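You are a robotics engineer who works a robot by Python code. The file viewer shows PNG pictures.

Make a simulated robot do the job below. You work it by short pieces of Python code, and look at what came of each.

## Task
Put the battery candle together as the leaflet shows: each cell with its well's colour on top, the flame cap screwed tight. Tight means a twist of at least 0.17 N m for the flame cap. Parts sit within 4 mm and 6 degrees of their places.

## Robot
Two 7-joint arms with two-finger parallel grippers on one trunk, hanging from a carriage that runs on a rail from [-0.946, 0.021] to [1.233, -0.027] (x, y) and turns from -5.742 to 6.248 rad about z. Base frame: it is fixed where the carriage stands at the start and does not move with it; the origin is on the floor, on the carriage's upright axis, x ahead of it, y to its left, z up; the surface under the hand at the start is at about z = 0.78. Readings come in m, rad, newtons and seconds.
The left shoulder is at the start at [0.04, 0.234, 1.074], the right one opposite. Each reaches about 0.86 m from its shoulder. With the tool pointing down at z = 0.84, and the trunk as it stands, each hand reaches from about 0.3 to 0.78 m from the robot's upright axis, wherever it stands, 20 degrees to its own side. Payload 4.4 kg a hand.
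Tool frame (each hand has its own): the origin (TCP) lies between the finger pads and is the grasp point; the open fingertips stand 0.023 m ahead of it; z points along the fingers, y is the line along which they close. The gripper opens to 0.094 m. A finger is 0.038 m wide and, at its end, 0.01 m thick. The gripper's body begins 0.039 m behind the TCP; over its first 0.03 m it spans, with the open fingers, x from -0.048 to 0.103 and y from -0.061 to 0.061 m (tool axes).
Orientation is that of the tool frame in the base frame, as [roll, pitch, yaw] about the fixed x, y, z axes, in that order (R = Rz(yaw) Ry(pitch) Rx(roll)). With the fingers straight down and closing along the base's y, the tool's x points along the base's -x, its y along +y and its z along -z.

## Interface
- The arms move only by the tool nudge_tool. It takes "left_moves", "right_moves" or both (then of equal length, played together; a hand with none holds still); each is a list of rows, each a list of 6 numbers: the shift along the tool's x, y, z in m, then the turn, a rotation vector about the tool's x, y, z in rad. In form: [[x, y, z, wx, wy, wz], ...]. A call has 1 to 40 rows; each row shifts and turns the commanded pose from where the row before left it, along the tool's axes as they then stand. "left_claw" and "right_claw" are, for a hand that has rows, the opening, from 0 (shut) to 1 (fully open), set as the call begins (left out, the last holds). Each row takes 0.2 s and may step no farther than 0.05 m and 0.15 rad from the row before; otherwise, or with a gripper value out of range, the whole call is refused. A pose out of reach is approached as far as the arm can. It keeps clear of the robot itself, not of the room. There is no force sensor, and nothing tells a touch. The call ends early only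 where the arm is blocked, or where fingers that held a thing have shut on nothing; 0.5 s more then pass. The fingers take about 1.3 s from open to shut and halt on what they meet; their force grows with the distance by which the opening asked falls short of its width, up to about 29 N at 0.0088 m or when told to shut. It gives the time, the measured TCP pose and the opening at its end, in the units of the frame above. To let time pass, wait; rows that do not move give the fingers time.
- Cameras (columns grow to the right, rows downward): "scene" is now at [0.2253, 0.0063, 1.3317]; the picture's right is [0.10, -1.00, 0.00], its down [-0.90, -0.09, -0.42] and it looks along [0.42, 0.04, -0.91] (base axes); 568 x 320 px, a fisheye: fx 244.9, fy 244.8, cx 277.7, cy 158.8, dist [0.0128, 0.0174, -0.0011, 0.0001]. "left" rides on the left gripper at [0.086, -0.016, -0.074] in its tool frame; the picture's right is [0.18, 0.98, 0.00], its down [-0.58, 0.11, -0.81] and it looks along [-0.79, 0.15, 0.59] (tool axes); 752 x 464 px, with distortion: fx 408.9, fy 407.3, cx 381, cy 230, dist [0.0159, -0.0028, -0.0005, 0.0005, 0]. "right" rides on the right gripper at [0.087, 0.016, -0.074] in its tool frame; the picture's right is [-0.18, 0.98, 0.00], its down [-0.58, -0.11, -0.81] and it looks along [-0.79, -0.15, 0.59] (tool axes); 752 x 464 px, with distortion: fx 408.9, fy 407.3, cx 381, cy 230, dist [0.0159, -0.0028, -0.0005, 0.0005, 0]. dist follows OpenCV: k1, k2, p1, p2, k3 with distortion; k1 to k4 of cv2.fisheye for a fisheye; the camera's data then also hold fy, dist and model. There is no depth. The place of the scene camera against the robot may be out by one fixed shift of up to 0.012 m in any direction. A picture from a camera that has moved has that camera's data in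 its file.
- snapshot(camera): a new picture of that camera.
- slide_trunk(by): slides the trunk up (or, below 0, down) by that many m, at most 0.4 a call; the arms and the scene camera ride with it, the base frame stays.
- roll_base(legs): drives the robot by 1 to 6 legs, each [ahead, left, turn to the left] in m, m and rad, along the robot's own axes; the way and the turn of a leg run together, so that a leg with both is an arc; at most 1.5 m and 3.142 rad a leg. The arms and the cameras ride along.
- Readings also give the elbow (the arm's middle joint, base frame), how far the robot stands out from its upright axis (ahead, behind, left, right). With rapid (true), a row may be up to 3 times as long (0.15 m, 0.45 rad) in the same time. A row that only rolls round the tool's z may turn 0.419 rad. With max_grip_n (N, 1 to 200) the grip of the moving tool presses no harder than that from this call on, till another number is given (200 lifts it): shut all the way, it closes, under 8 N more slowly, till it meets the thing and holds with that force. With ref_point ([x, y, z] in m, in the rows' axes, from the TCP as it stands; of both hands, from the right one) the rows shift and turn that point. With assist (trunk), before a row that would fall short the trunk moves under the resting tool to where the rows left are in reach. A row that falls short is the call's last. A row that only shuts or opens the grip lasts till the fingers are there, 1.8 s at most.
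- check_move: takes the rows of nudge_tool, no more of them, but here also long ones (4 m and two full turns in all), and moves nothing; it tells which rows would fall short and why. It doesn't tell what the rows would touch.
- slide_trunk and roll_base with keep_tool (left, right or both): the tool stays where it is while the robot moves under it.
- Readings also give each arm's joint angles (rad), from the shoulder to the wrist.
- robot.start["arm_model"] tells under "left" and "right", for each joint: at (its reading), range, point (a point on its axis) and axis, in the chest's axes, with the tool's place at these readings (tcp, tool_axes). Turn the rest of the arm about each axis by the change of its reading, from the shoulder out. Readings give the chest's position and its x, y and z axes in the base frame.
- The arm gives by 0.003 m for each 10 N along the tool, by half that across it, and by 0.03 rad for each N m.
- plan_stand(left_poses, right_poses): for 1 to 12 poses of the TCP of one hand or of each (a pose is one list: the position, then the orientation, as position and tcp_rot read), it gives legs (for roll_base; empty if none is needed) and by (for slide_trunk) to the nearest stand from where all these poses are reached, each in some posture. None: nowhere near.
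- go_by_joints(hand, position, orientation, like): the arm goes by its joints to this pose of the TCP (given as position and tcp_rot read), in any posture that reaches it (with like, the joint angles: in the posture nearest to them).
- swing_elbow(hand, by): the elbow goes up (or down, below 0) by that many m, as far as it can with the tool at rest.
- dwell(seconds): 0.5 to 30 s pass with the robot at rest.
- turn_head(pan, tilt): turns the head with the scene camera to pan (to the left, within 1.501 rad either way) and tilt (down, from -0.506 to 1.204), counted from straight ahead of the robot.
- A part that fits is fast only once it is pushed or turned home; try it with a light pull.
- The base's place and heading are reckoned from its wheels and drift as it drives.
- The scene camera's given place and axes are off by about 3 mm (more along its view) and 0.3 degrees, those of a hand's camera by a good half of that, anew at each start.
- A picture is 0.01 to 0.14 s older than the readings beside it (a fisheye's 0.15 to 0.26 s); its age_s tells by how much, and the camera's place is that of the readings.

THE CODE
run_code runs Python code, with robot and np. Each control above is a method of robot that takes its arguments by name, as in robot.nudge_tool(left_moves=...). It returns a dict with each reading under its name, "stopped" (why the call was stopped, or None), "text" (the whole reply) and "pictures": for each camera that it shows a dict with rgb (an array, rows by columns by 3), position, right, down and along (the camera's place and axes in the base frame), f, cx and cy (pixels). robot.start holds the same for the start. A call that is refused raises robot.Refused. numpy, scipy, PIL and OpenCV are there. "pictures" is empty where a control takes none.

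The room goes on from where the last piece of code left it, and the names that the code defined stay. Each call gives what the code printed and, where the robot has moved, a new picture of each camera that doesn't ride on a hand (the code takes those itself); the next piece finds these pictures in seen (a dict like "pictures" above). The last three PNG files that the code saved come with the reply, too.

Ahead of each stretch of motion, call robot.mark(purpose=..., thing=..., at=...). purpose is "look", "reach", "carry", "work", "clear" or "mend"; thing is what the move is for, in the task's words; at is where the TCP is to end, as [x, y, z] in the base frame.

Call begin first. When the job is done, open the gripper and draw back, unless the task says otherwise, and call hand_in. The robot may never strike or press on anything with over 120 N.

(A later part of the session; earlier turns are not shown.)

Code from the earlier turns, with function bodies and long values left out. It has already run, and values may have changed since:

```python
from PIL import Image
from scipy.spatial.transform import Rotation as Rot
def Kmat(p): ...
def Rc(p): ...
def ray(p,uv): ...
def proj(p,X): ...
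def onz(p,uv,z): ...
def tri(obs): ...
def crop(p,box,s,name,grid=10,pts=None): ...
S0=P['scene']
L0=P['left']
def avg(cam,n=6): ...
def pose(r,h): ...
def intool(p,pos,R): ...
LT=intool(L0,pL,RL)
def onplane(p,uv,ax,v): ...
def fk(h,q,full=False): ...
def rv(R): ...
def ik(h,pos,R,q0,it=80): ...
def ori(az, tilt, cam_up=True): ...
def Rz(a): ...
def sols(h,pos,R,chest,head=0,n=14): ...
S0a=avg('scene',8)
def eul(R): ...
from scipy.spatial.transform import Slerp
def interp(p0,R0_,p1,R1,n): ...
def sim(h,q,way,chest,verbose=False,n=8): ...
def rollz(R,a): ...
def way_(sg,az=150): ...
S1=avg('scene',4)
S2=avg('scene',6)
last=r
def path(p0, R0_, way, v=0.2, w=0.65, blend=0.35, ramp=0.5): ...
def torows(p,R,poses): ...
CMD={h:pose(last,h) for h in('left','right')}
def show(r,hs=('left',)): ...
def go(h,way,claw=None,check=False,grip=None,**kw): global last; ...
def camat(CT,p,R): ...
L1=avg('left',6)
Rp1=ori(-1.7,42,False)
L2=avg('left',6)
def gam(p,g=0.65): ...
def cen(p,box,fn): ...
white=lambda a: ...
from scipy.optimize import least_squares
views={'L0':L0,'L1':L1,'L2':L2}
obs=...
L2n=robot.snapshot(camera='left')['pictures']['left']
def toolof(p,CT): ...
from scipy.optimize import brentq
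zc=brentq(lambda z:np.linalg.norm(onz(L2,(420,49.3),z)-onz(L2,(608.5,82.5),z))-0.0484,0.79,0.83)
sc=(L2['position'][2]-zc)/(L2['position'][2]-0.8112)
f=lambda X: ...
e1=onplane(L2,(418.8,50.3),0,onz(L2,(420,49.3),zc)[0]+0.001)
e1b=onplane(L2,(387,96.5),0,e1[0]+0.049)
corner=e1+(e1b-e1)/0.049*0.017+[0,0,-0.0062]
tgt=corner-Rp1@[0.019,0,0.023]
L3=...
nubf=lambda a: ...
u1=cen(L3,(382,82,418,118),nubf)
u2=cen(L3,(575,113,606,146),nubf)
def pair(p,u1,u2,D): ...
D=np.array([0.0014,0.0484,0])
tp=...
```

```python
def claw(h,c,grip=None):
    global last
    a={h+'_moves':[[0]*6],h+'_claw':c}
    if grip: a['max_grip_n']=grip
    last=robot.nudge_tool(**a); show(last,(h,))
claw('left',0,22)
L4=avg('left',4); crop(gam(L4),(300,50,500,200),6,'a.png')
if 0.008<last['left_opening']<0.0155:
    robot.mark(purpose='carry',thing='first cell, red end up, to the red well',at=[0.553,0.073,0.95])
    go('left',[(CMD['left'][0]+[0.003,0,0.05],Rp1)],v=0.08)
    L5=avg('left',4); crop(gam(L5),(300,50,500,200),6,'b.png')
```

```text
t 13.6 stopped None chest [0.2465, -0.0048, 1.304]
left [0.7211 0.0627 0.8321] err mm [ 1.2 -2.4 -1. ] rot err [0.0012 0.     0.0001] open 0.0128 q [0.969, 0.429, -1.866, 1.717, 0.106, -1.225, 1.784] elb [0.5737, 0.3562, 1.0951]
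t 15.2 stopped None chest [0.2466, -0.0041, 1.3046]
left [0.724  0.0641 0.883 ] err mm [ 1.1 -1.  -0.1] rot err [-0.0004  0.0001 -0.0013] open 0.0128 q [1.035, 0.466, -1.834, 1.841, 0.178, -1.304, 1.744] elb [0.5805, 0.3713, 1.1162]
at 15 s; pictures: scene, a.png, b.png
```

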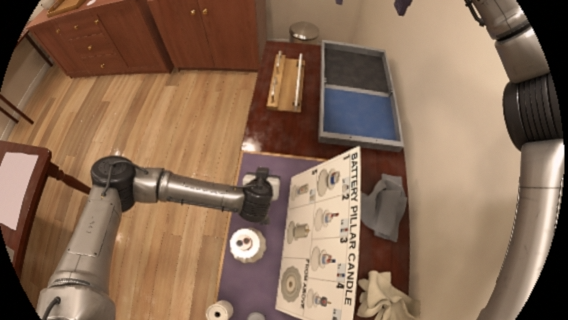

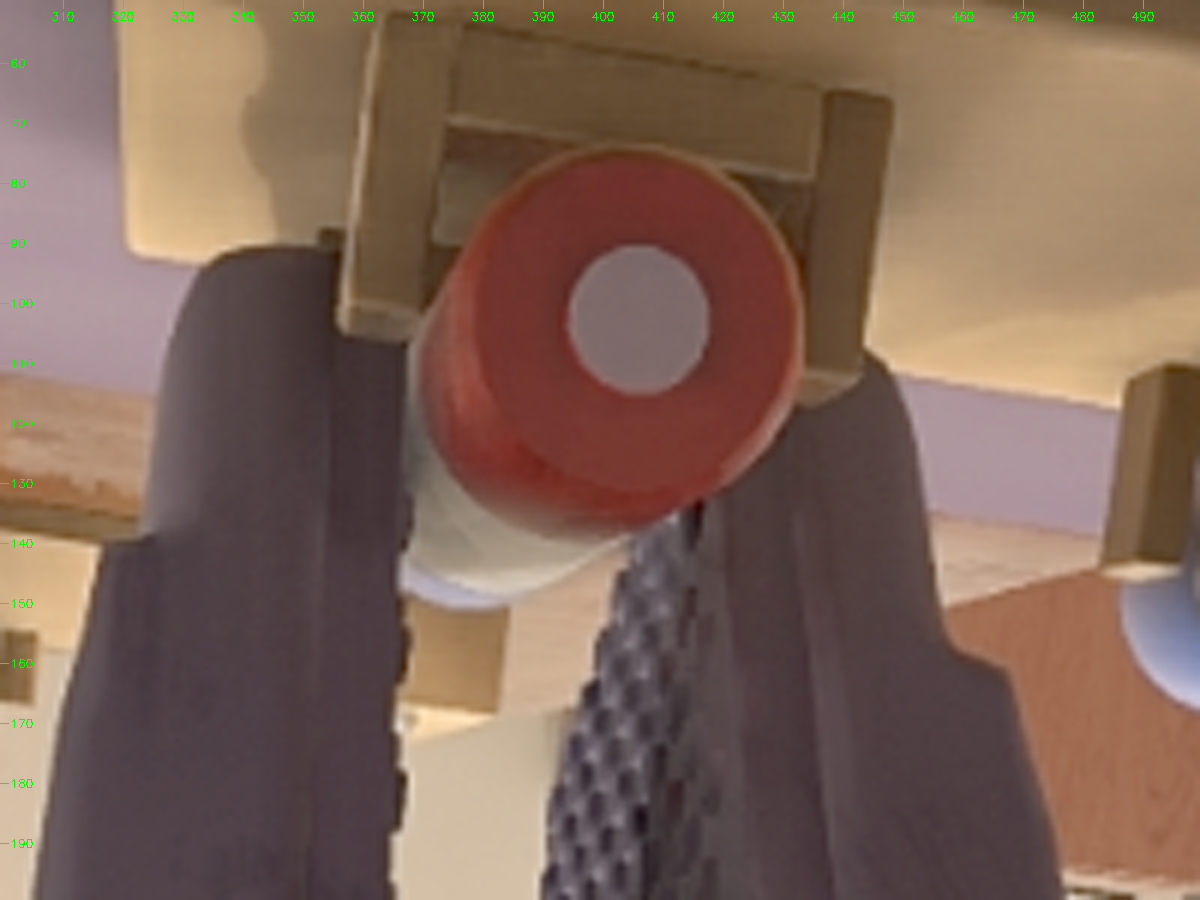

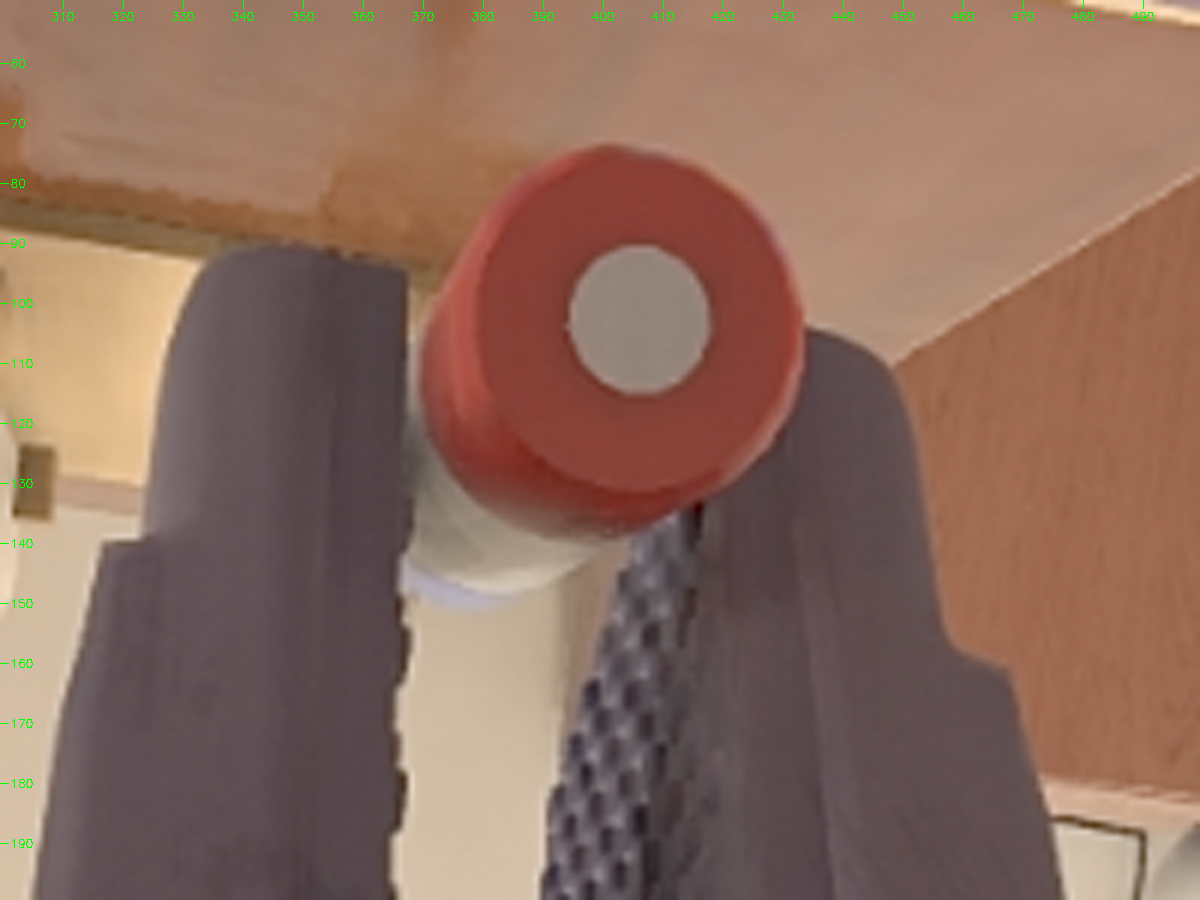

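```python
X3,_=pair(L3,u1,u2,D); rng_=np.linalg.norm(X3-L3['position'])
nubT=LT['position']+rng_*ray(LT,(406,102.7))
axT=np.array([-np.cos(np.radians(42)),0,np.sin(np.radians(42))])
topT=nubT+0.001*axT; botT=topT+0.049*axT; print(nubT,botT)
def circ(c,n,r,N=40):
    n=np.array(n,float);a=np.cross(n,[0.1,1,0]);a/=np.linalg.norm(a);b=np.cross(n,a);t=np.linspace(0,2*np.pi,N,endpoint=False)
    return np.array(c)+r*(np.outer(np.cos(t),a)+np.outer(np.sin(t),b))
crop(gam(L5),(340,60,460,170),8,'c.png',pts=proj(LT,np.r_[circ(topT,axT,0.0066),circ(botT,axT,0.0066)]))
Ri1=ori(135,48); fw=np.array([np.cos(np.radians(135)),np.sin(np.radians(135)),0])
Wr=np.array([0.533,0.091,0.904])
pA=Wr-0.045*fw+[0,0,0.055]-Ri1@botT; print(pA,Ri1@axT)
c=go('left',[(pA,Ri1),(Wr-Ri1@botT,Ri1)],check=True)
if 'every row' in c['text']:
    go('left',[(pA,Ri1)])
    L6=avg('left',5); Image.fromarray(L6['rgb']).save('a.png'); crop(L6,(290,0,490,130),6,'b.png')
```

```text
[0.0289 0.0006 0.0061] [-0.0083  0.0006  0.0396]
[0.5812 0.0419 0.9916] [-0. -0. -1.]
18 every row is in reach
t 18.9 stopped None chest [0.2466, -0.0059, 1.3021]
left [0.5811 0.0409 0.9918] err mm [-0.1 -1.   0.2] rot err [-0.0025  0.0028 -0.002 ] open 0.0128 q [1.422, 0.143, -1.984, 1.703, 1.957, -1.759, 0.777] elb [0.6551, 0.2546, 1.237]
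at 19 s; pictures: scene, c.png, a.png, b.png
```

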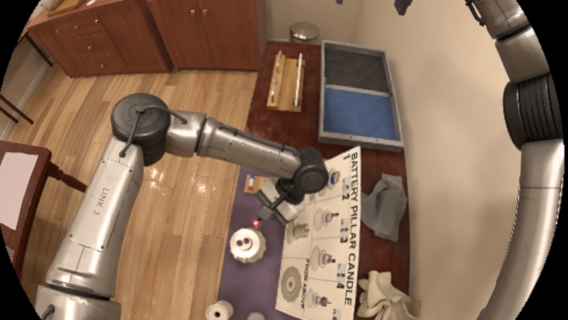

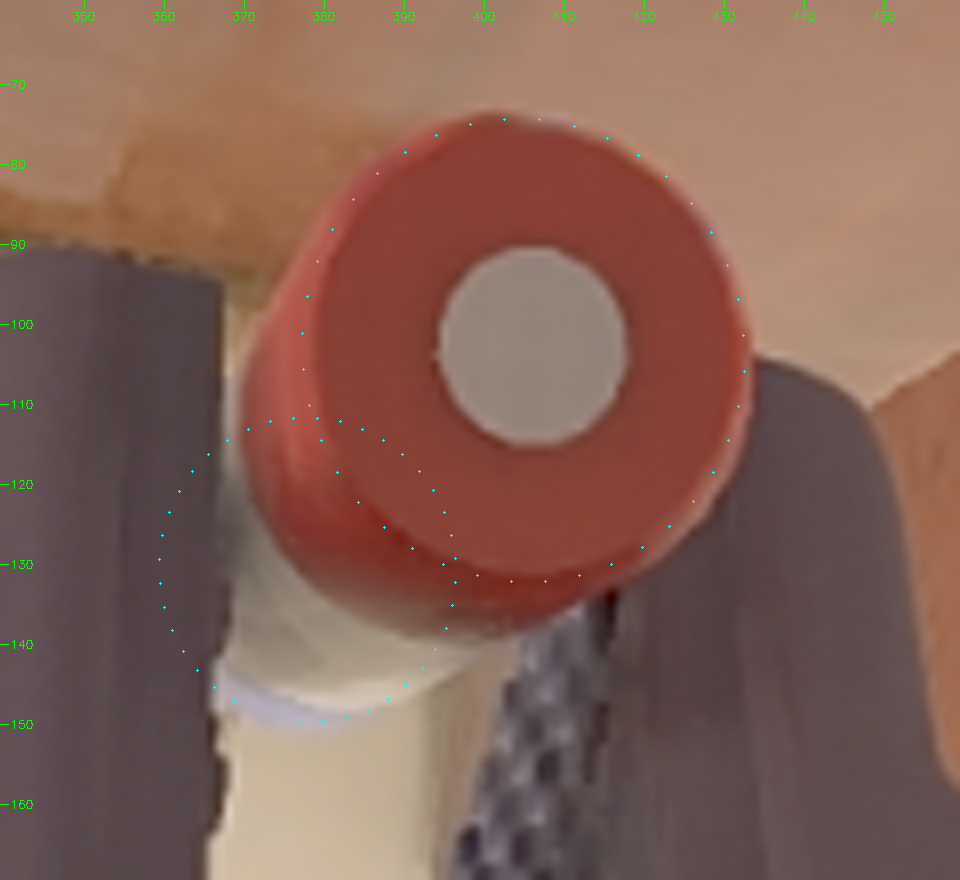

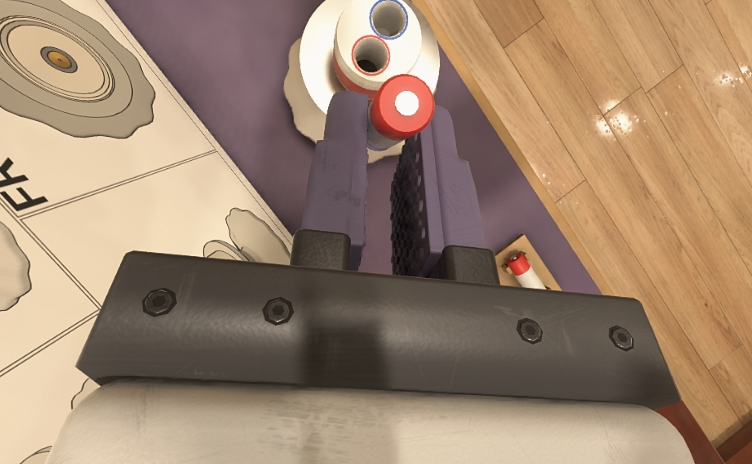

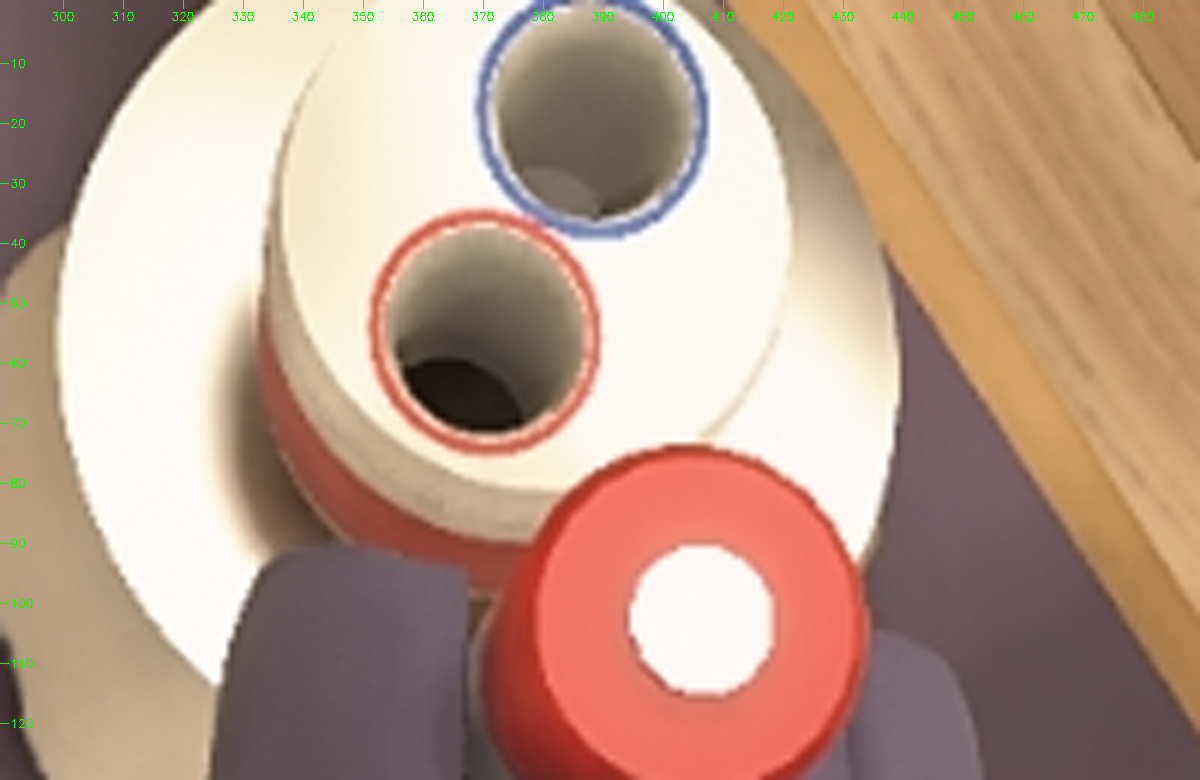

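```python
def fitc(p,uvs,z):
    X=onz(p,uvs,z)[:,:2]; A=np.c_[2*X,np.ones(len(X))]; s=np.linalg.lstsq(A,(X**2).sum(1),rcond=None)[0]
    r=np.sqrt(s[2]+s[0]**2+s[1]**2); return np.r_[s[:2],z],r,np.abs(np.linalg.norm(X-s[:2],axis=1)-r).max()
print(tri([(S0,(251.7,110.2)),(L6,(370.4,54.3))]),tri([(S0,(242.9,112.8)),(L6,(388.4,17.7))]))
for z in(0.900,0.904,0.908):
    a,b=onz(L6,(370,54.2),z),onz(L6,(388,17.7),z); print(z,a,b,np.linalg.norm(a-b))
    print('  well',fitc(L6,[(353.6,54),(386.4,54),(370,36.6),(370,71.3)],z),'ring',fitc(L6,[(350.7,54),(389.2,54),(370,33.8),(370,74.8)],z))
    print('  top',fitc(L6,[(335.8,33),(421,38),(378,80.8),(349,67),(409,4)],z),'plate',fitc(L6,[(298.6,56),(439.2,62),(324,0),(325,113),(433,93)],z))
```

```text
(array([0.5326, 0.0906, 0.9036]), [array([0.8, 0.2]), array([ 3. , -2.2])]) (array([0.5244, 0.1085, 0.903 ]), [array([0.9, 0.3]), array([ 3.5, -2.5])])
0.9 [0.5317 0.0897 0.9   ] [0.5235 0.1074 0.9   ] 0.019539812128742028
  well (array([0.5317, 0.0898, 0.9   ]), np.float64(0.008115001055758344), np.float64(3.43373222569162e-05)) ring (array([0.5319, 0.0896, 0.9   ]), np.float64(0.009558984230139803), np.float64(7.297637512489186e-05))
  top (array([0.5276, 0.0986, 0.9   ]), np.float64(0.021165941207717406), np.float64(0.00024011928552765752)) plate (array([0.5341, 0.0884, 0.9   ]), np.float64(0.03464487580744821), np.float64(0.00021569703558722148))
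0.904 [0.5325 0.0886 0.904 ] [0.5244 0.1059 0.904 ] 0.019163684850036687
  well (array([0.5324, 0.0886, 0.904 ]), np.float64(0.007958793143233315), np.float64(3.3676353591338345e-05)) ring (array([0.5326, 0.0885, 0.904 ]), np.float64(0.009374980683818738), np.float64(7.157163260212984e-05))
  top (array([0.5284, 0.0973, 0.904 ]), np.float64(0.020758512118064214), np.float64(0.00023549716261546394)) plate (array([0.5348, 0.0873, 0.904 ]), np.float64(0.03397798695648552), np.float64(0.0002115450233522581))
0.908 [0.5332 0.0875 0.908 ] [0.5252 0.1045 0.908 ] 0.018787557571331392
  well (array([0.5331, 0.0875, 0.908 ]), np.float64(0.007802585230705854), np.float64(3.30153849269375e-05)) ring (array([0.5333, 0.0874, 0.908 ]), np.float64(0.009190977137538607), np.float64(7.016689004408529e-05))
  top (array([0.5292, 0.0961, 0.908 ]), np.float64(0.02035108302840192), np.float64(0.00023087503969576248)) plate (array([0.5354, 0.0862, 0.908 ]), np.float64(0.03331109810552797), np.float64(0.00020739301111390857))
at 19 s; pictures: none, as the robot has not moved
```

```python
botT=botT+np.array([-0.0002,0,-0.0003])
Wr=np.array([0.5324,0.0887,0.9035]); Wb=np.array([0.5243,0.1061,0.9035]); Ct=(Wr+Wb)/2
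tp,tR=toolof(L6,LT); d=Wr+[0,0,0.006]-(tp+tR@botT); print(d,tp-CMD['left'][0])
pB=CMD['left'][0]+d
go('left',[(pB+[0,0,0.012],Ri1),(pB,Ri1)],v=0.07,blend=0.15)
L7=avg('left',5); S7=avg('scene',6)
tp,tR=toolof(L7,LT); print(tp+tR@botT,tR@axT)
pts=proj(L7,np.r_[circ(Wr,(0,0,1),0.008),circ(Wb,(0,0,1),0.008),circ(Ct,(0,0,1),0.0208,80)])
crop(L7,(290,20,490,190),6,'a.png',pts=pts); crop(S7,(220,215,280,270),14,'b.png')
```

```text
[-0.0327  0.03   -0.0523] [ 0.0002 -0.0002  0.0027]
t 20.7 stopped None chest [0.2466, -0.0059, 1.3022]
left [0.5489 0.0708 0.9401] err mm [ 0.4 -1.1  0.7] rot err [-0.0015  0.0019 -0.0015] open 0.0128 q [1.335, 0.195, -2.054, 1.761, 1.848, -1.677, 0.803] elb [0.6454, 0.2733, 1.2015]
[0.5341 0.0881 0.9081] [-0.0025 -0.0006 -1.    ]
at 21 s; pictures: scene, a.png, b.png
```

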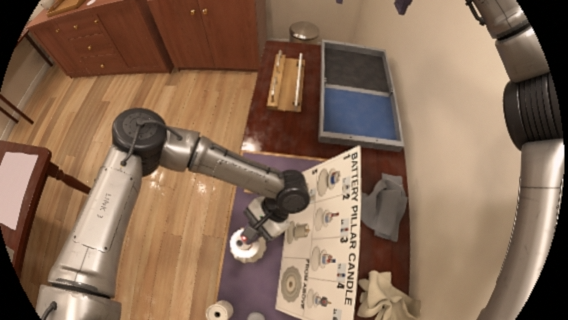

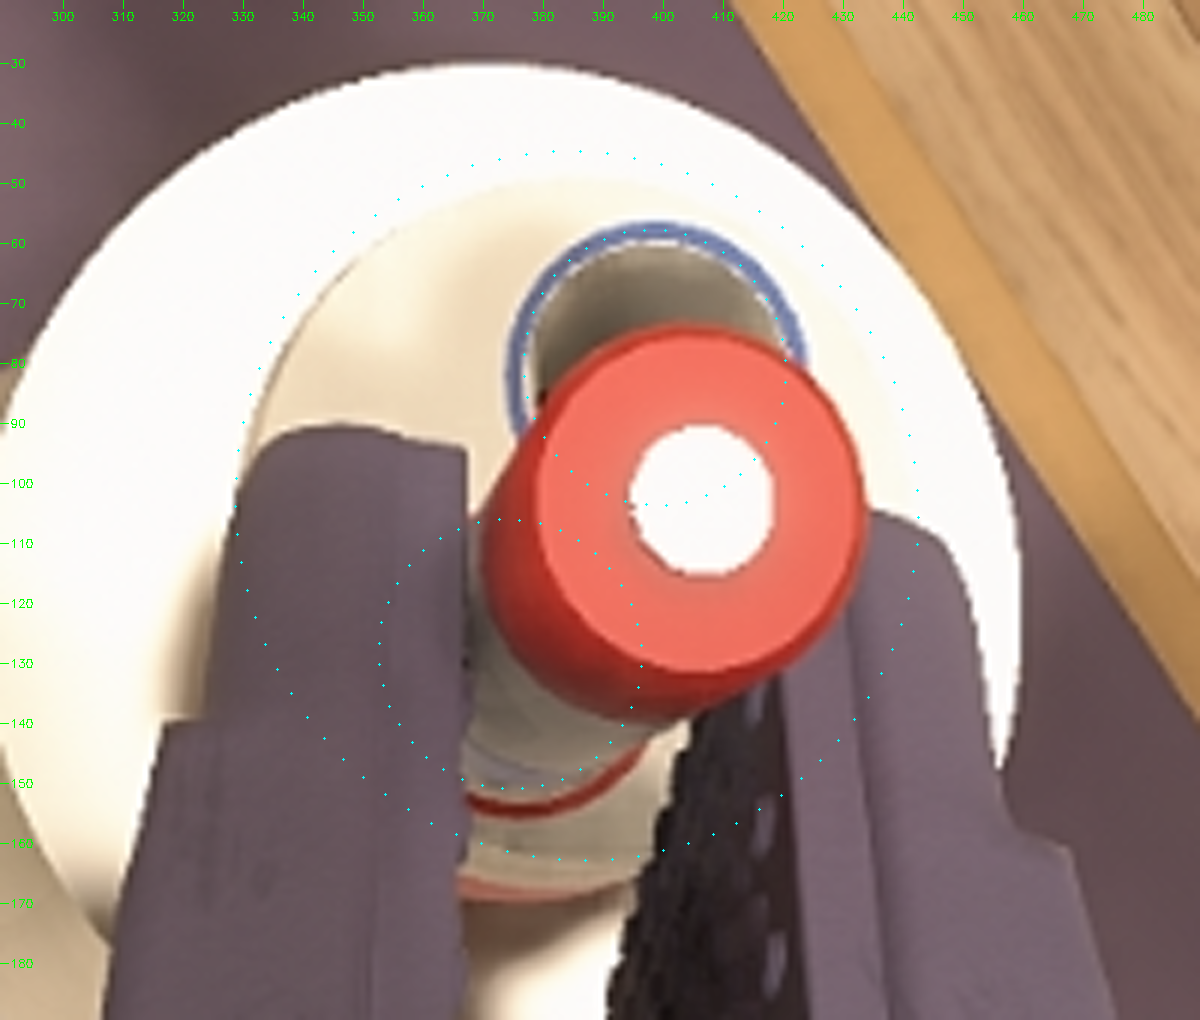

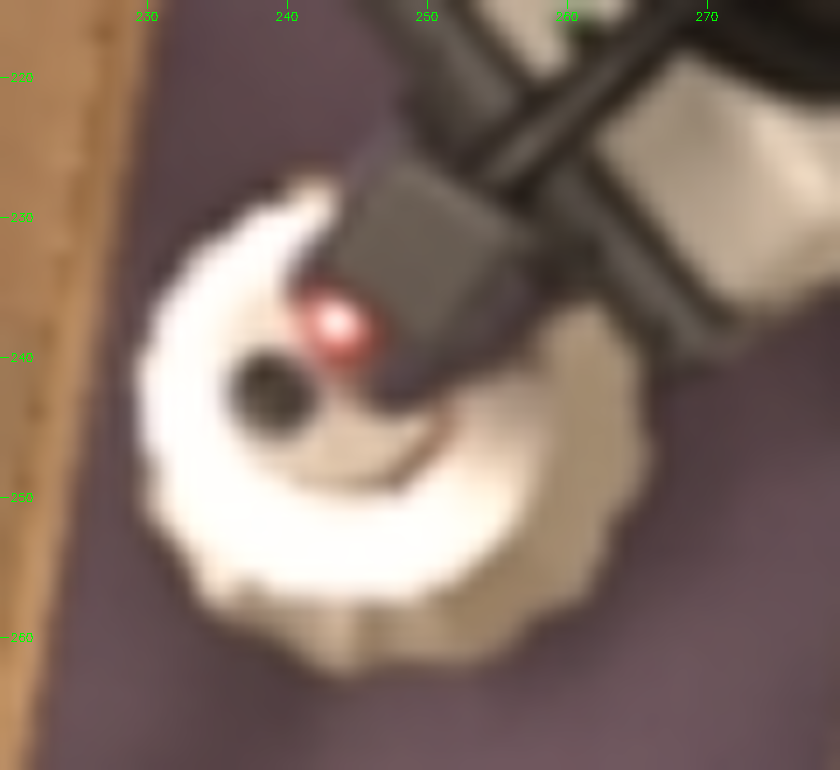

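```python
def ringpts(p,box,fn,th):
    x0,y0,x1,y1=box;a=p['rgb'][y0:y1,x0:x1].astype(float);w=fn(a);yy,xx=np.nonzero(w>th);return np.c_[xx+x0,yy+y0].astype(float)
bl=lambda a:a[...,2]-a[...,0]; rd=lambda a:a[...,0]-1.6*a[...,1]
b6=ringpts(L6,(365,0,412,42),bl,20); r6=ringpts(L6,(349,32,391,76),rd,0); r6=r6[np.hypot(r6[:,0]-370,r6[:,1]-54.3)<22]
b7=ringpts(L7,(370,52,428,95),bl,20); r7=ringpts(L7,(367,143,399,158),rd,0)
def fitfix(p,uvs,z,r,c0):
    X=onz(p,uvs,z)[:,:2]; return np.r_[least_squares(lambda c:(np.linalg.norm(X-c,axis=1)-r)*1000,c0[:2]).x,z]
tp,tR=toolof(L7,LT)
for z in (0.898,0.901,0.9035,0.906):
    B6=fitc(L6,b6,z);R6=fitc(L6,r6,z);B7=fitc(L7,b7,z);R7=fitfix(L7,r7,z,B7[1],Wr)
    print(z,'L6',round(B6[1],5),round(R6[1],5),B6[0]-R6[0],round(np.linalg.norm(B6[0]-R6[0]),5),'L7',round(B7[1],5),B7[0]-R7,round(np.linalg.norm(B7[0]-R7),5),'off',(R7-(tp+tR@botT))*1000)
for z in(0.855,0.862,0.869): print(fitc(L6,[(298.6,56),(439.2,62),(324,0),(325,113),(433,93)],z),fitc(L7,[(372,29.5),(459.3,118),(290,90),(290,146),(430,53.5),(307,176)],z))
```

```text
0.898 L6 0.00925 0.0091 [-0.0084  0.0177  0.    ] 0.01959 L7 0.0091 [-0.0084  0.0177  0.    ] 0.01957 off [ -1.1785   1.6132 -10.0801]
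0.901 L6 0.00912 0.00897 [-0.0082  0.0175  0.    ] 0.01931 L7 0.00892 [-0.0082  0.0173  0.    ] 0.01919 off [-1.0888  1.074  -7.0801]
0.9035 L6 0.00901 0.00887 [-0.0081  0.0173  0.    ] 0.01908 L7 0.00878 [-0.0081  0.0171  0.    ] 0.01888 off [-1.0141  0.6247 -4.5801]
0.906 L6 0.0089 0.00876 [-0.008  0.017  0.   ] 0.01885 L7 0.00863 [-0.0079  0.0168  0.    ] 0.01857 off [-0.9394  0.1754 -2.0801]
(array([0.5265, 0.1005, 0.855 ]), np.float64(0.04214737538076451), np.float64(0.0002624071732250516)) (array([0.5281, 0.0996, 0.855 ]), np.float64(0.04180899701952992), np.float64(0.00013604354065801377))
(array([0.5277, 0.0986, 0.862 ]), np.float64(0.0409803198915854), np.float64(0.0002551411518111335)) (array([0.5284, 0.0983, 0.862 ]), np.float64(0.040339067440741845), np.float64(0.00013126049302080584))
(array([0.5289, 0.0967, 0.869 ]), np.float64(0.03981326440240273), np.float64(0.00024787513040116366)) (array([0.5287, 0.0969, 0.869 ]), np.float64(0.03886913786195517), np.float64(0.00012647744538209216))
at 21 s; pictures: none, as the robot has not moved
```

```python
p0=CMD['left'][0]+[-0.0011,0.0009,0]
go('left',[(p0+[0,0,-0.002],Ri1),(p0+[0,0,-0.016],Ri1)],v=0.02,blend=0.05)
L8=avg('left',4); crop(L8,(290,20,490,190),6,'a.png')
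tp,tR=toolof(L8,LT); print(tp+tR@botT)
```

```text
t 22.4 stopped None chest [0.2466, -0.0056, 1.3021]
left [0.547  0.0739 0.9229] err mm [-0.4  1.1 -0.5] rot err [-0.0015  0.0019 -0.0005] open 0.0128 q [1.306, 0.187, -2.07, 1.728, 1.822, -1.669, 0.785] elb [0.6438, 0.2707, 1.1914]
[0.5334 0.0887 0.8914]
at 22 s; pictures: scene, a.png
```

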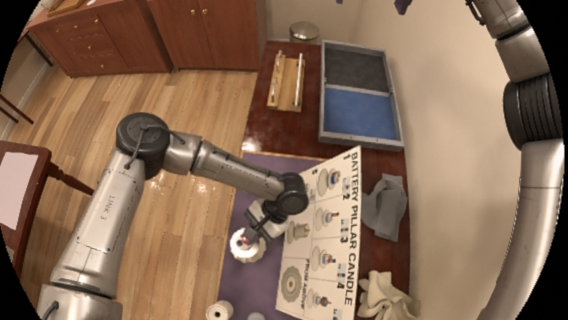

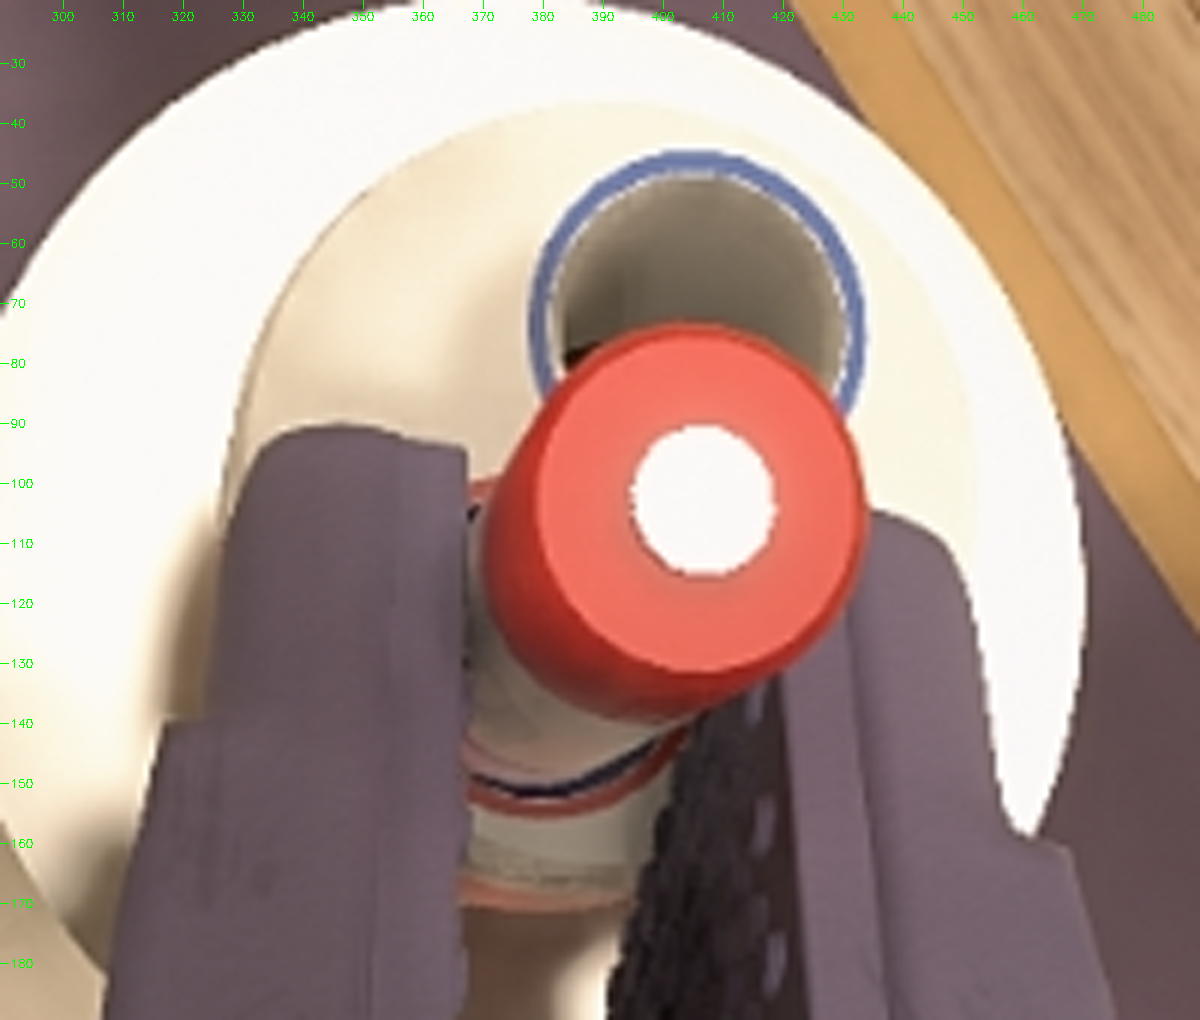

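```python
robot.mark(purpose='clear',thing='first cell',at=CMD['left'][0].tolist())
claw('left',0.38)
L9=avg('left',4); crop(L9,(290,20,490,190),6,'a.png')
w=way_(1,135)
Rp2=ori(178.3,42,False)
# second cell: blue end, as measured from the first pick
B2=np.array([0.7052,0.1125,0.8093])+0.050*np.array([1,-0.03,0]); print(B2)
pC=np.array([0.757,0.111,0.872]); RC=ori(178.3,30,False)
print(proj(camat(LT,pC,RC),[B2,B2-[0.05,0,0],B2-[0,0.0484,0]]))
mid=Slerp([0,1],Rot.from_matrix([Ri1,RC@Rz(np.pi)]))(0.5).as_matrix()@Rz(np.pi/2)
wayC=[(CMD['left'][0]-0.035*fw+[0,0,0.045],Ri1),((0.69,0.08,0.97),mid),(pC,RC)]
print(sim('left',np.array(last['left_joint angles']),wayC+[((0.74,0.111,0.833),Rp2)],np.array(last['chest position']),True))
go('left',wayC+[((0.74,0.111,0.833),Rp2)],check=True)
```

```text
t 23.4 stopped None chest [0.2466, -0.0059, 1.3021]
left [0.5492 0.0711 0.9225] err mm [ 1.8 -1.7 -0.9] rot err [-0.0006  0.0009 -0.002 ] open 0.0359 q [1.306, 0.185, -2.068, 1.726, 1.824, -1.669, 0.785] elb [0.6427, 0.2701, 1.1902]
[0.7552 0.111  0.8093]
[[399.1148  -2.2257]
 [378.4543  76.7577]
 [550.8601  23.9406]]
[0.5722 0.048  0.9684] [ 1.42  0.13 -2.05  1.71  1.94 -1.69  0.77] 0.32 0.0 [0.65 0.25 1.23]
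[0.69 0.08 0.97] [ 1.41  0.27 -1.93  1.43  1.91 -1.67 -0.83] 0.34 0.0 [0.65 0.3  1.23]
[0.757 0.111 0.872] [ 1.15  0.3  -1.7   1.07  1.7  -1.54 -2.41] 0.47 0.0 [0.62 0.31 1.15]
[0.74  0.111 0.833] [ 1.06  0.18 -1.69  0.77  1.77 -1.68 -2.57] 0.33 0.0 [0.61 0.26 1.12]
(np.float64(0.32), np.float64(0.0))
26 every row is in reach
at 23 s; pictures: scene, a.png
```

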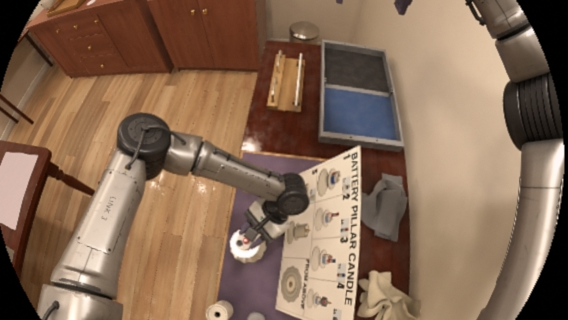

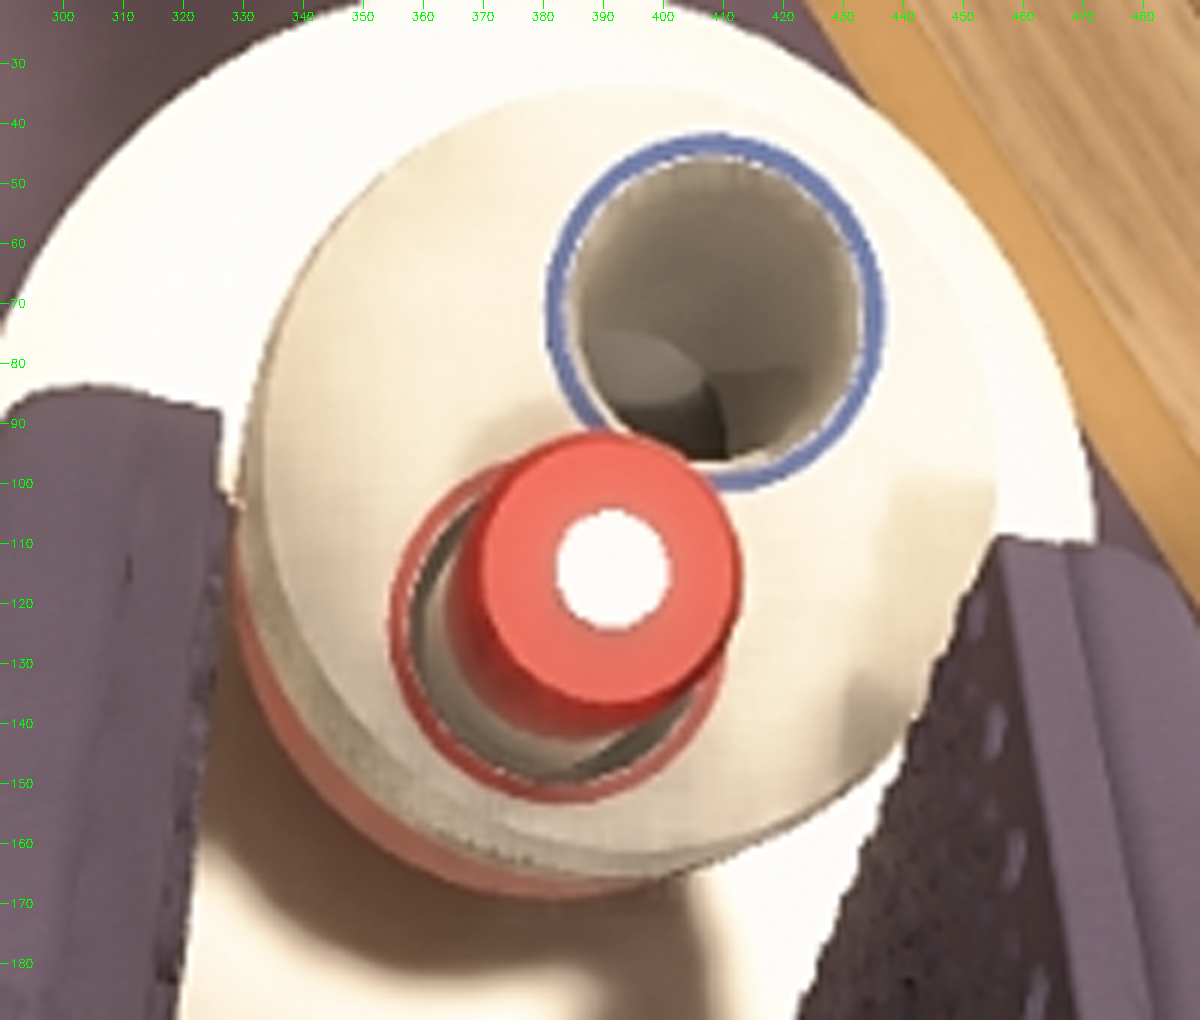

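```python
import itertools
HP={h:np.array(list(itertools.product((-.019,.019),(-.06,.06),(0.023,-.03)))+list(itertools.product((-.048,.04),(-.061,.061),(-.039,-.11)))+list(itertools.product((.08,.125),(s*.04,-s*.003),(-.06,-.11)))+list(itertools.product((-.05,.05),(-.05,.05),(-.13,-.21)))) for h,s in(('left',-1),('right',1))}
def leafd(X):
    X=np.array(X).reshape(-1,3); a=np.array([-0.008,0.795]);b=np.array([-0.152,1.075])
    t=np.clip(((X[:,1:]-a)@(b-a))/((b-a)@(b-a)),0,1); dyz=np.linalg.norm(X[:,1:]-a-np.outer(t,b-a),axis=1)
    dx=np.maximum(0,np.maximum(0.325-X[:,0],X[:,0]-0.77)); return np.hypot(dx,dyz)
def clear(h,way,**kw):
    ps=path(*CMD[h],way,**kw); return round(min(leafd(p+HP[h]@R.T).min() for p,R in ps),3)
pC=np.array([0.7415,0.111,0.850])
mid=Slerp([0,1],Rot.from_matrix([Ri1,Rp2@Rz(np.pi)]))(0.5).as_matrix()@Rz(np.pi/2)
wayC=[(CMD['left'][0]+[0.025,-0.005,0.045],Ri1),((0.69,0.11,0.97),mid),((0.742,0.112,0.885),Rp2@Rz(-0.15)),(pC,Rp2)]
cl=clear('left',wayC); print(cl,mid[:,0])
if cl>0.03:
    robot.mark(purpose='reach',thing='second cell',at=[0.739,0.111,0.833])
    go('left',wayC,w=0.72,v=0.12,blend=0.25)
    L10=avg('left',5); Image.fromarray(L10['rgb']).save('a.png'); crop(gam(L10),(290,0,660,190),4,'b.png')
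```

```text
0.03 [0.3963 0.9181 0.01  ]
at 23 s; pictures: none, as the robot has not moved
```

```python
print([round(leafd(p+HP['left']@R.T).min(),3) for p,R in path(*CMD['left'],wayC)][:8])
robot.mark(purpose='reach',thing='second cell',at=[0.739,0.111,0.833])
go('left',wayC,w=0.7,v=0.12,blend=0.25)
L10=avg('left',5); Image.fromarray(L10['rgb']).save('a.png'); crop(gam(L10),(290,0,660,190),4,'b.png')
```

```text
[np.float64(0.03), np.float64(0.037), np.float64(0.047), np.float64(0.059), np.float64(0.071), np.float64(0.083), np.float64(0.097), np.float64(0.111)]
t 28.8 stopped None chest [0.2462, -0.0047, 1.3042]
left [0.7437 0.1093 0.85  ] err mm [ 2.2 -1.7  0. ] rot err [-0.0019  0.002  -0.0016] open 0.0359 q [1.07, 0.194, -1.656, 0.819, 1.749, -1.709, -2.541] elb [0.6134, 0.2731, 1.1198]
at 29 s; pictures: scene, a.png, b.png
```

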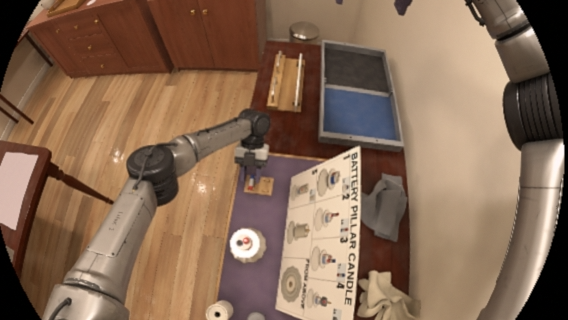

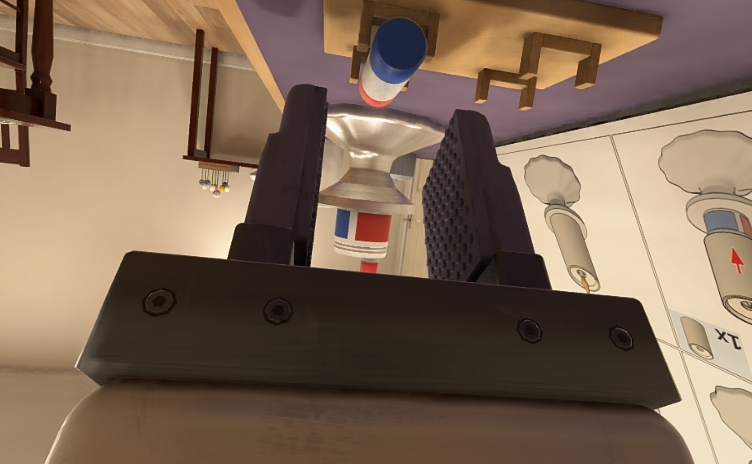

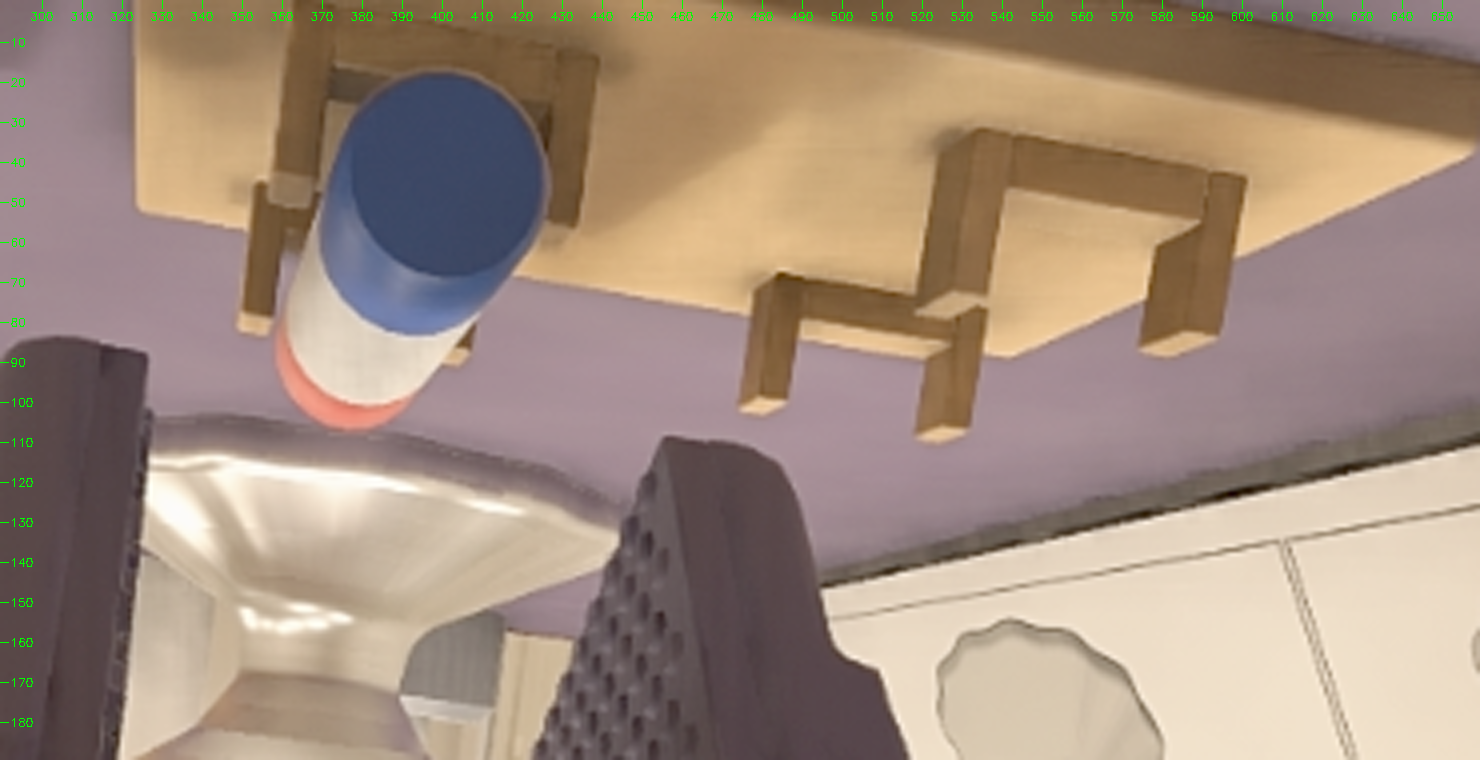

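```python
tp,tR=toolof(L10,LT); print(tp,tp-CMD['left'][0])
for a,b in [((439,13.3),(601,43.3)),((434,55.5),(594,83)),((357.5,43),(524,71.3)),((349.5,77.7),(477.5,98.3))]: print(pair(L10,a,b,-D))
for a,b in [((464.5,15.7),(642,50)),((458.7,62.7),(635.5,92.5)),((375.5,49.3),(560.5,81)),((360.5,85.5),(498.5,107))]: print('L2',pair(L2,a,b,D))
Xp=pair(L10,(434,55.5),(594,83),-D)[0]
print('end',onz(L10,(401.5,43),Xp[2]-0.0003),'lip inner',onz(L10,(583,88.5),Xp[2]),onz(L10,(594,83),Xp[2]))
print('L2 end',onz(L2,(418.8,50.3),0.8095))
for x in(0.747,0.75,0.753): print(x,onplane(L10,(401.5,43),0,x),np.linalg.norm(onplane(L10,(401,16.3),0,x)-onplane(L10,(402,68.5),0,x)))
crop(gam(L10),(310,90,460,285),6,'a.png')
```

```text
[0.7423 0.1108 0.85  ] [ 0.0008 -0.0002  0.    ]
(array([0.7411, 0.101 , 0.7973]), array([ 0., -0., -0.]))
(array([0.7406, 0.1008, 0.8083]), array([-0.    ,  0.    ,  0.0001]))
(array([0.7398, 0.1221, 0.808 ]), array([ 0.    , -0.    , -0.0001]))
(array([0.7036, 0.1232, 0.8081]), array([-0.,  0.,  0.]))
L2 (array([0.7084, 0.0754, 0.7985]), array([ 0.0001, -0.    ,  0.0002]))
L2 (array([0.7082, 0.0755, 0.8096]), array([-0.    ,  0.    , -0.0001]))
L2 (array([0.7086, 0.0548, 0.8096]), array([-0.    ,  0.    , -0.0001]))
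L2 (array([0.7458, 0.0533, 0.8094]), array([-0.0001,  0.    , -0.0002]))
end [0.7451 0.1107 0.808 ] lip inner [0.7326 0.0517 0.8083] [0.739  0.0523 0.8083]
L2 end [0.7047 0.0647 0.8095]
0.747 [0.747  0.1109 0.8087] 0.012857737372788024
0.75 [0.75   0.1112 0.8098] 0.012504502829579453
0.753 [0.753  0.1116 0.8108] 0.012151268286371105
at 29 s; pictures: a.png
```

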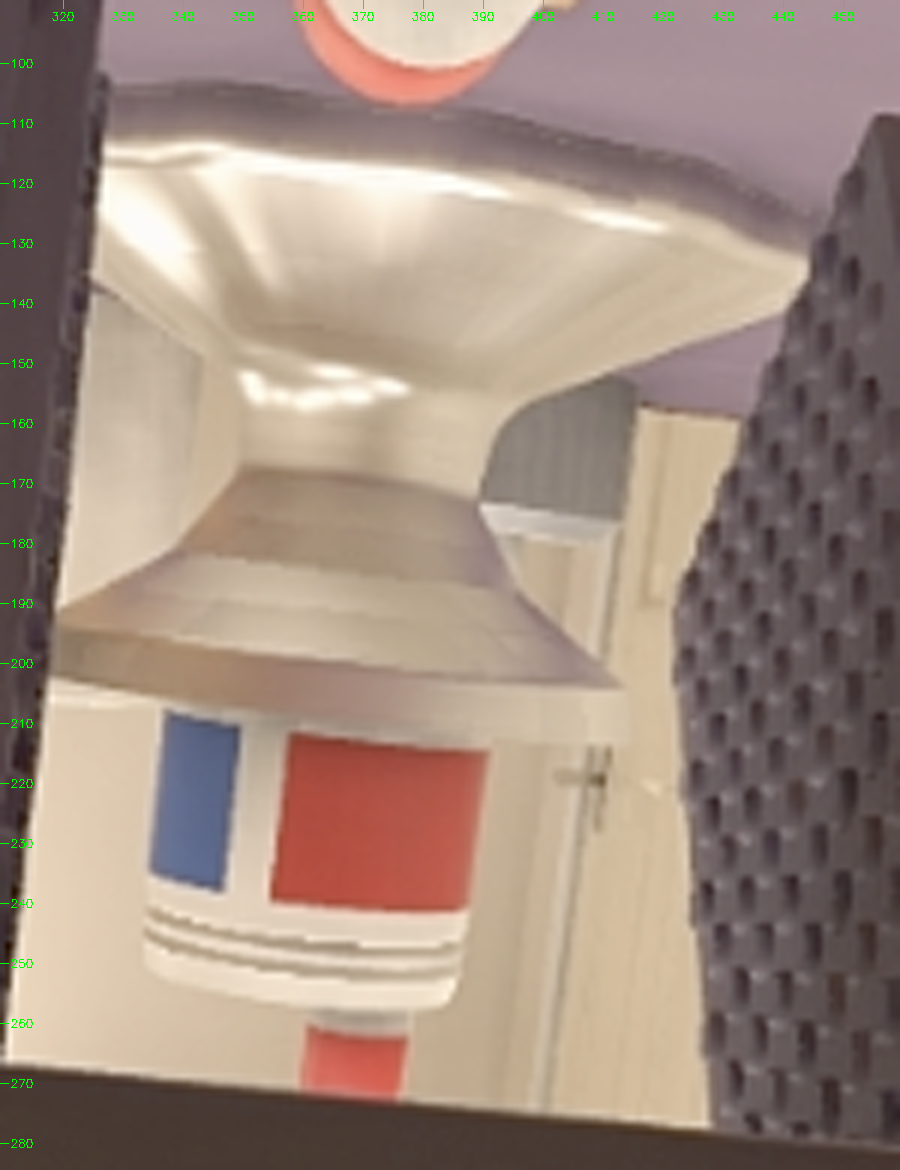

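```python
S10=avg('scene',8)
tp,tR=toolof(L10,LT)
fp=np.array([[x,y,z] for x in(-.019,.019) for y in(-.018,.018,-.028,.028) for z in(0.023,)])
crop(S10,(225,135,285,205),14,'a.png',pts=proj(S10,tp+fp@tR.T))
for n,uv,x in [('top near',(360,256.8),0.549),('plate top near',(365,210.5),0.568),('plate rim bot',(365,199),0.568),('foot bot',(375,106.5),0.584),('neck',(370,168.7),0.544),('neckL',(349.5,167),0.528),('neckR',(389.3,172),0.528),('red/white',(369,261.5),0.539),('band top',(362,240.5),0.55),('plateR',(413.7,205),0.528),('neck low',(396,158),0.528)]:
    print(n,onplane(L10,uv,0,x))
for o,a,b in[(0.0939,(216.5,70),(548,123)),(0.0361,(326,88),(455.5,108.5))]: print(pair(LT,a,b,np.array([0,o,0])))
# scale from the straight descent over the wells
for p,box in[(L6,(365,0,412,42)),(L7,(370,52,428,95)),(L8,(372,40,440,92)),(L9,(375,38,442,104))]:
    b=ringpts(p,box,bl,20); c=fitc(p,b,0.9); h=p['position'][2]-0.9; print(p['position'],'h/r',h/c[1])
for p in (L6,L7,L8,L9): print(p['position'][2])
crop(gam(L9),(0,0,752,320),2,'b.png',grid=50)
```

```text
top near [0.549  0.1004 0.8983]
plate top near [0.568  0.1022 0.8618]
plate rim bot [0.568  0.1031 0.8537]
foot bot [0.584  0.1049 0.7928]
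neck [0.544  0.1004 0.831 ]
neckL [0.528  0.1156 0.8309]
neckR [0.528  0.0836 0.8308]
red/white [0.539  0.0922 0.903 ]
band top [0.55   0.1005 0.8856]
plateR [0.528  0.0604 0.8547]
neck low [0.528  0.0796 0.8191]
(array([ 0.0173, -0.0469,  0.0232]), array([-0.0001, -0.    , -0.0001]))
(array([ 0.0187, -0.0183,  0.0212]), array([ 0., -0.,  0.]))
[0.5689 0.0324 1.1078] h/r 22.677237851666646
[0.5376 0.0617 1.0541] h/r 17.156297923792074
[0.5369 0.062  1.0374] h/r 15.33514550231665
[0.5353 0.0609 1.0387] h/r 15.257148027210267
1.1078
1.0541
1.0374
1.0387
at 29 s; pictures: a.png, b.png
```

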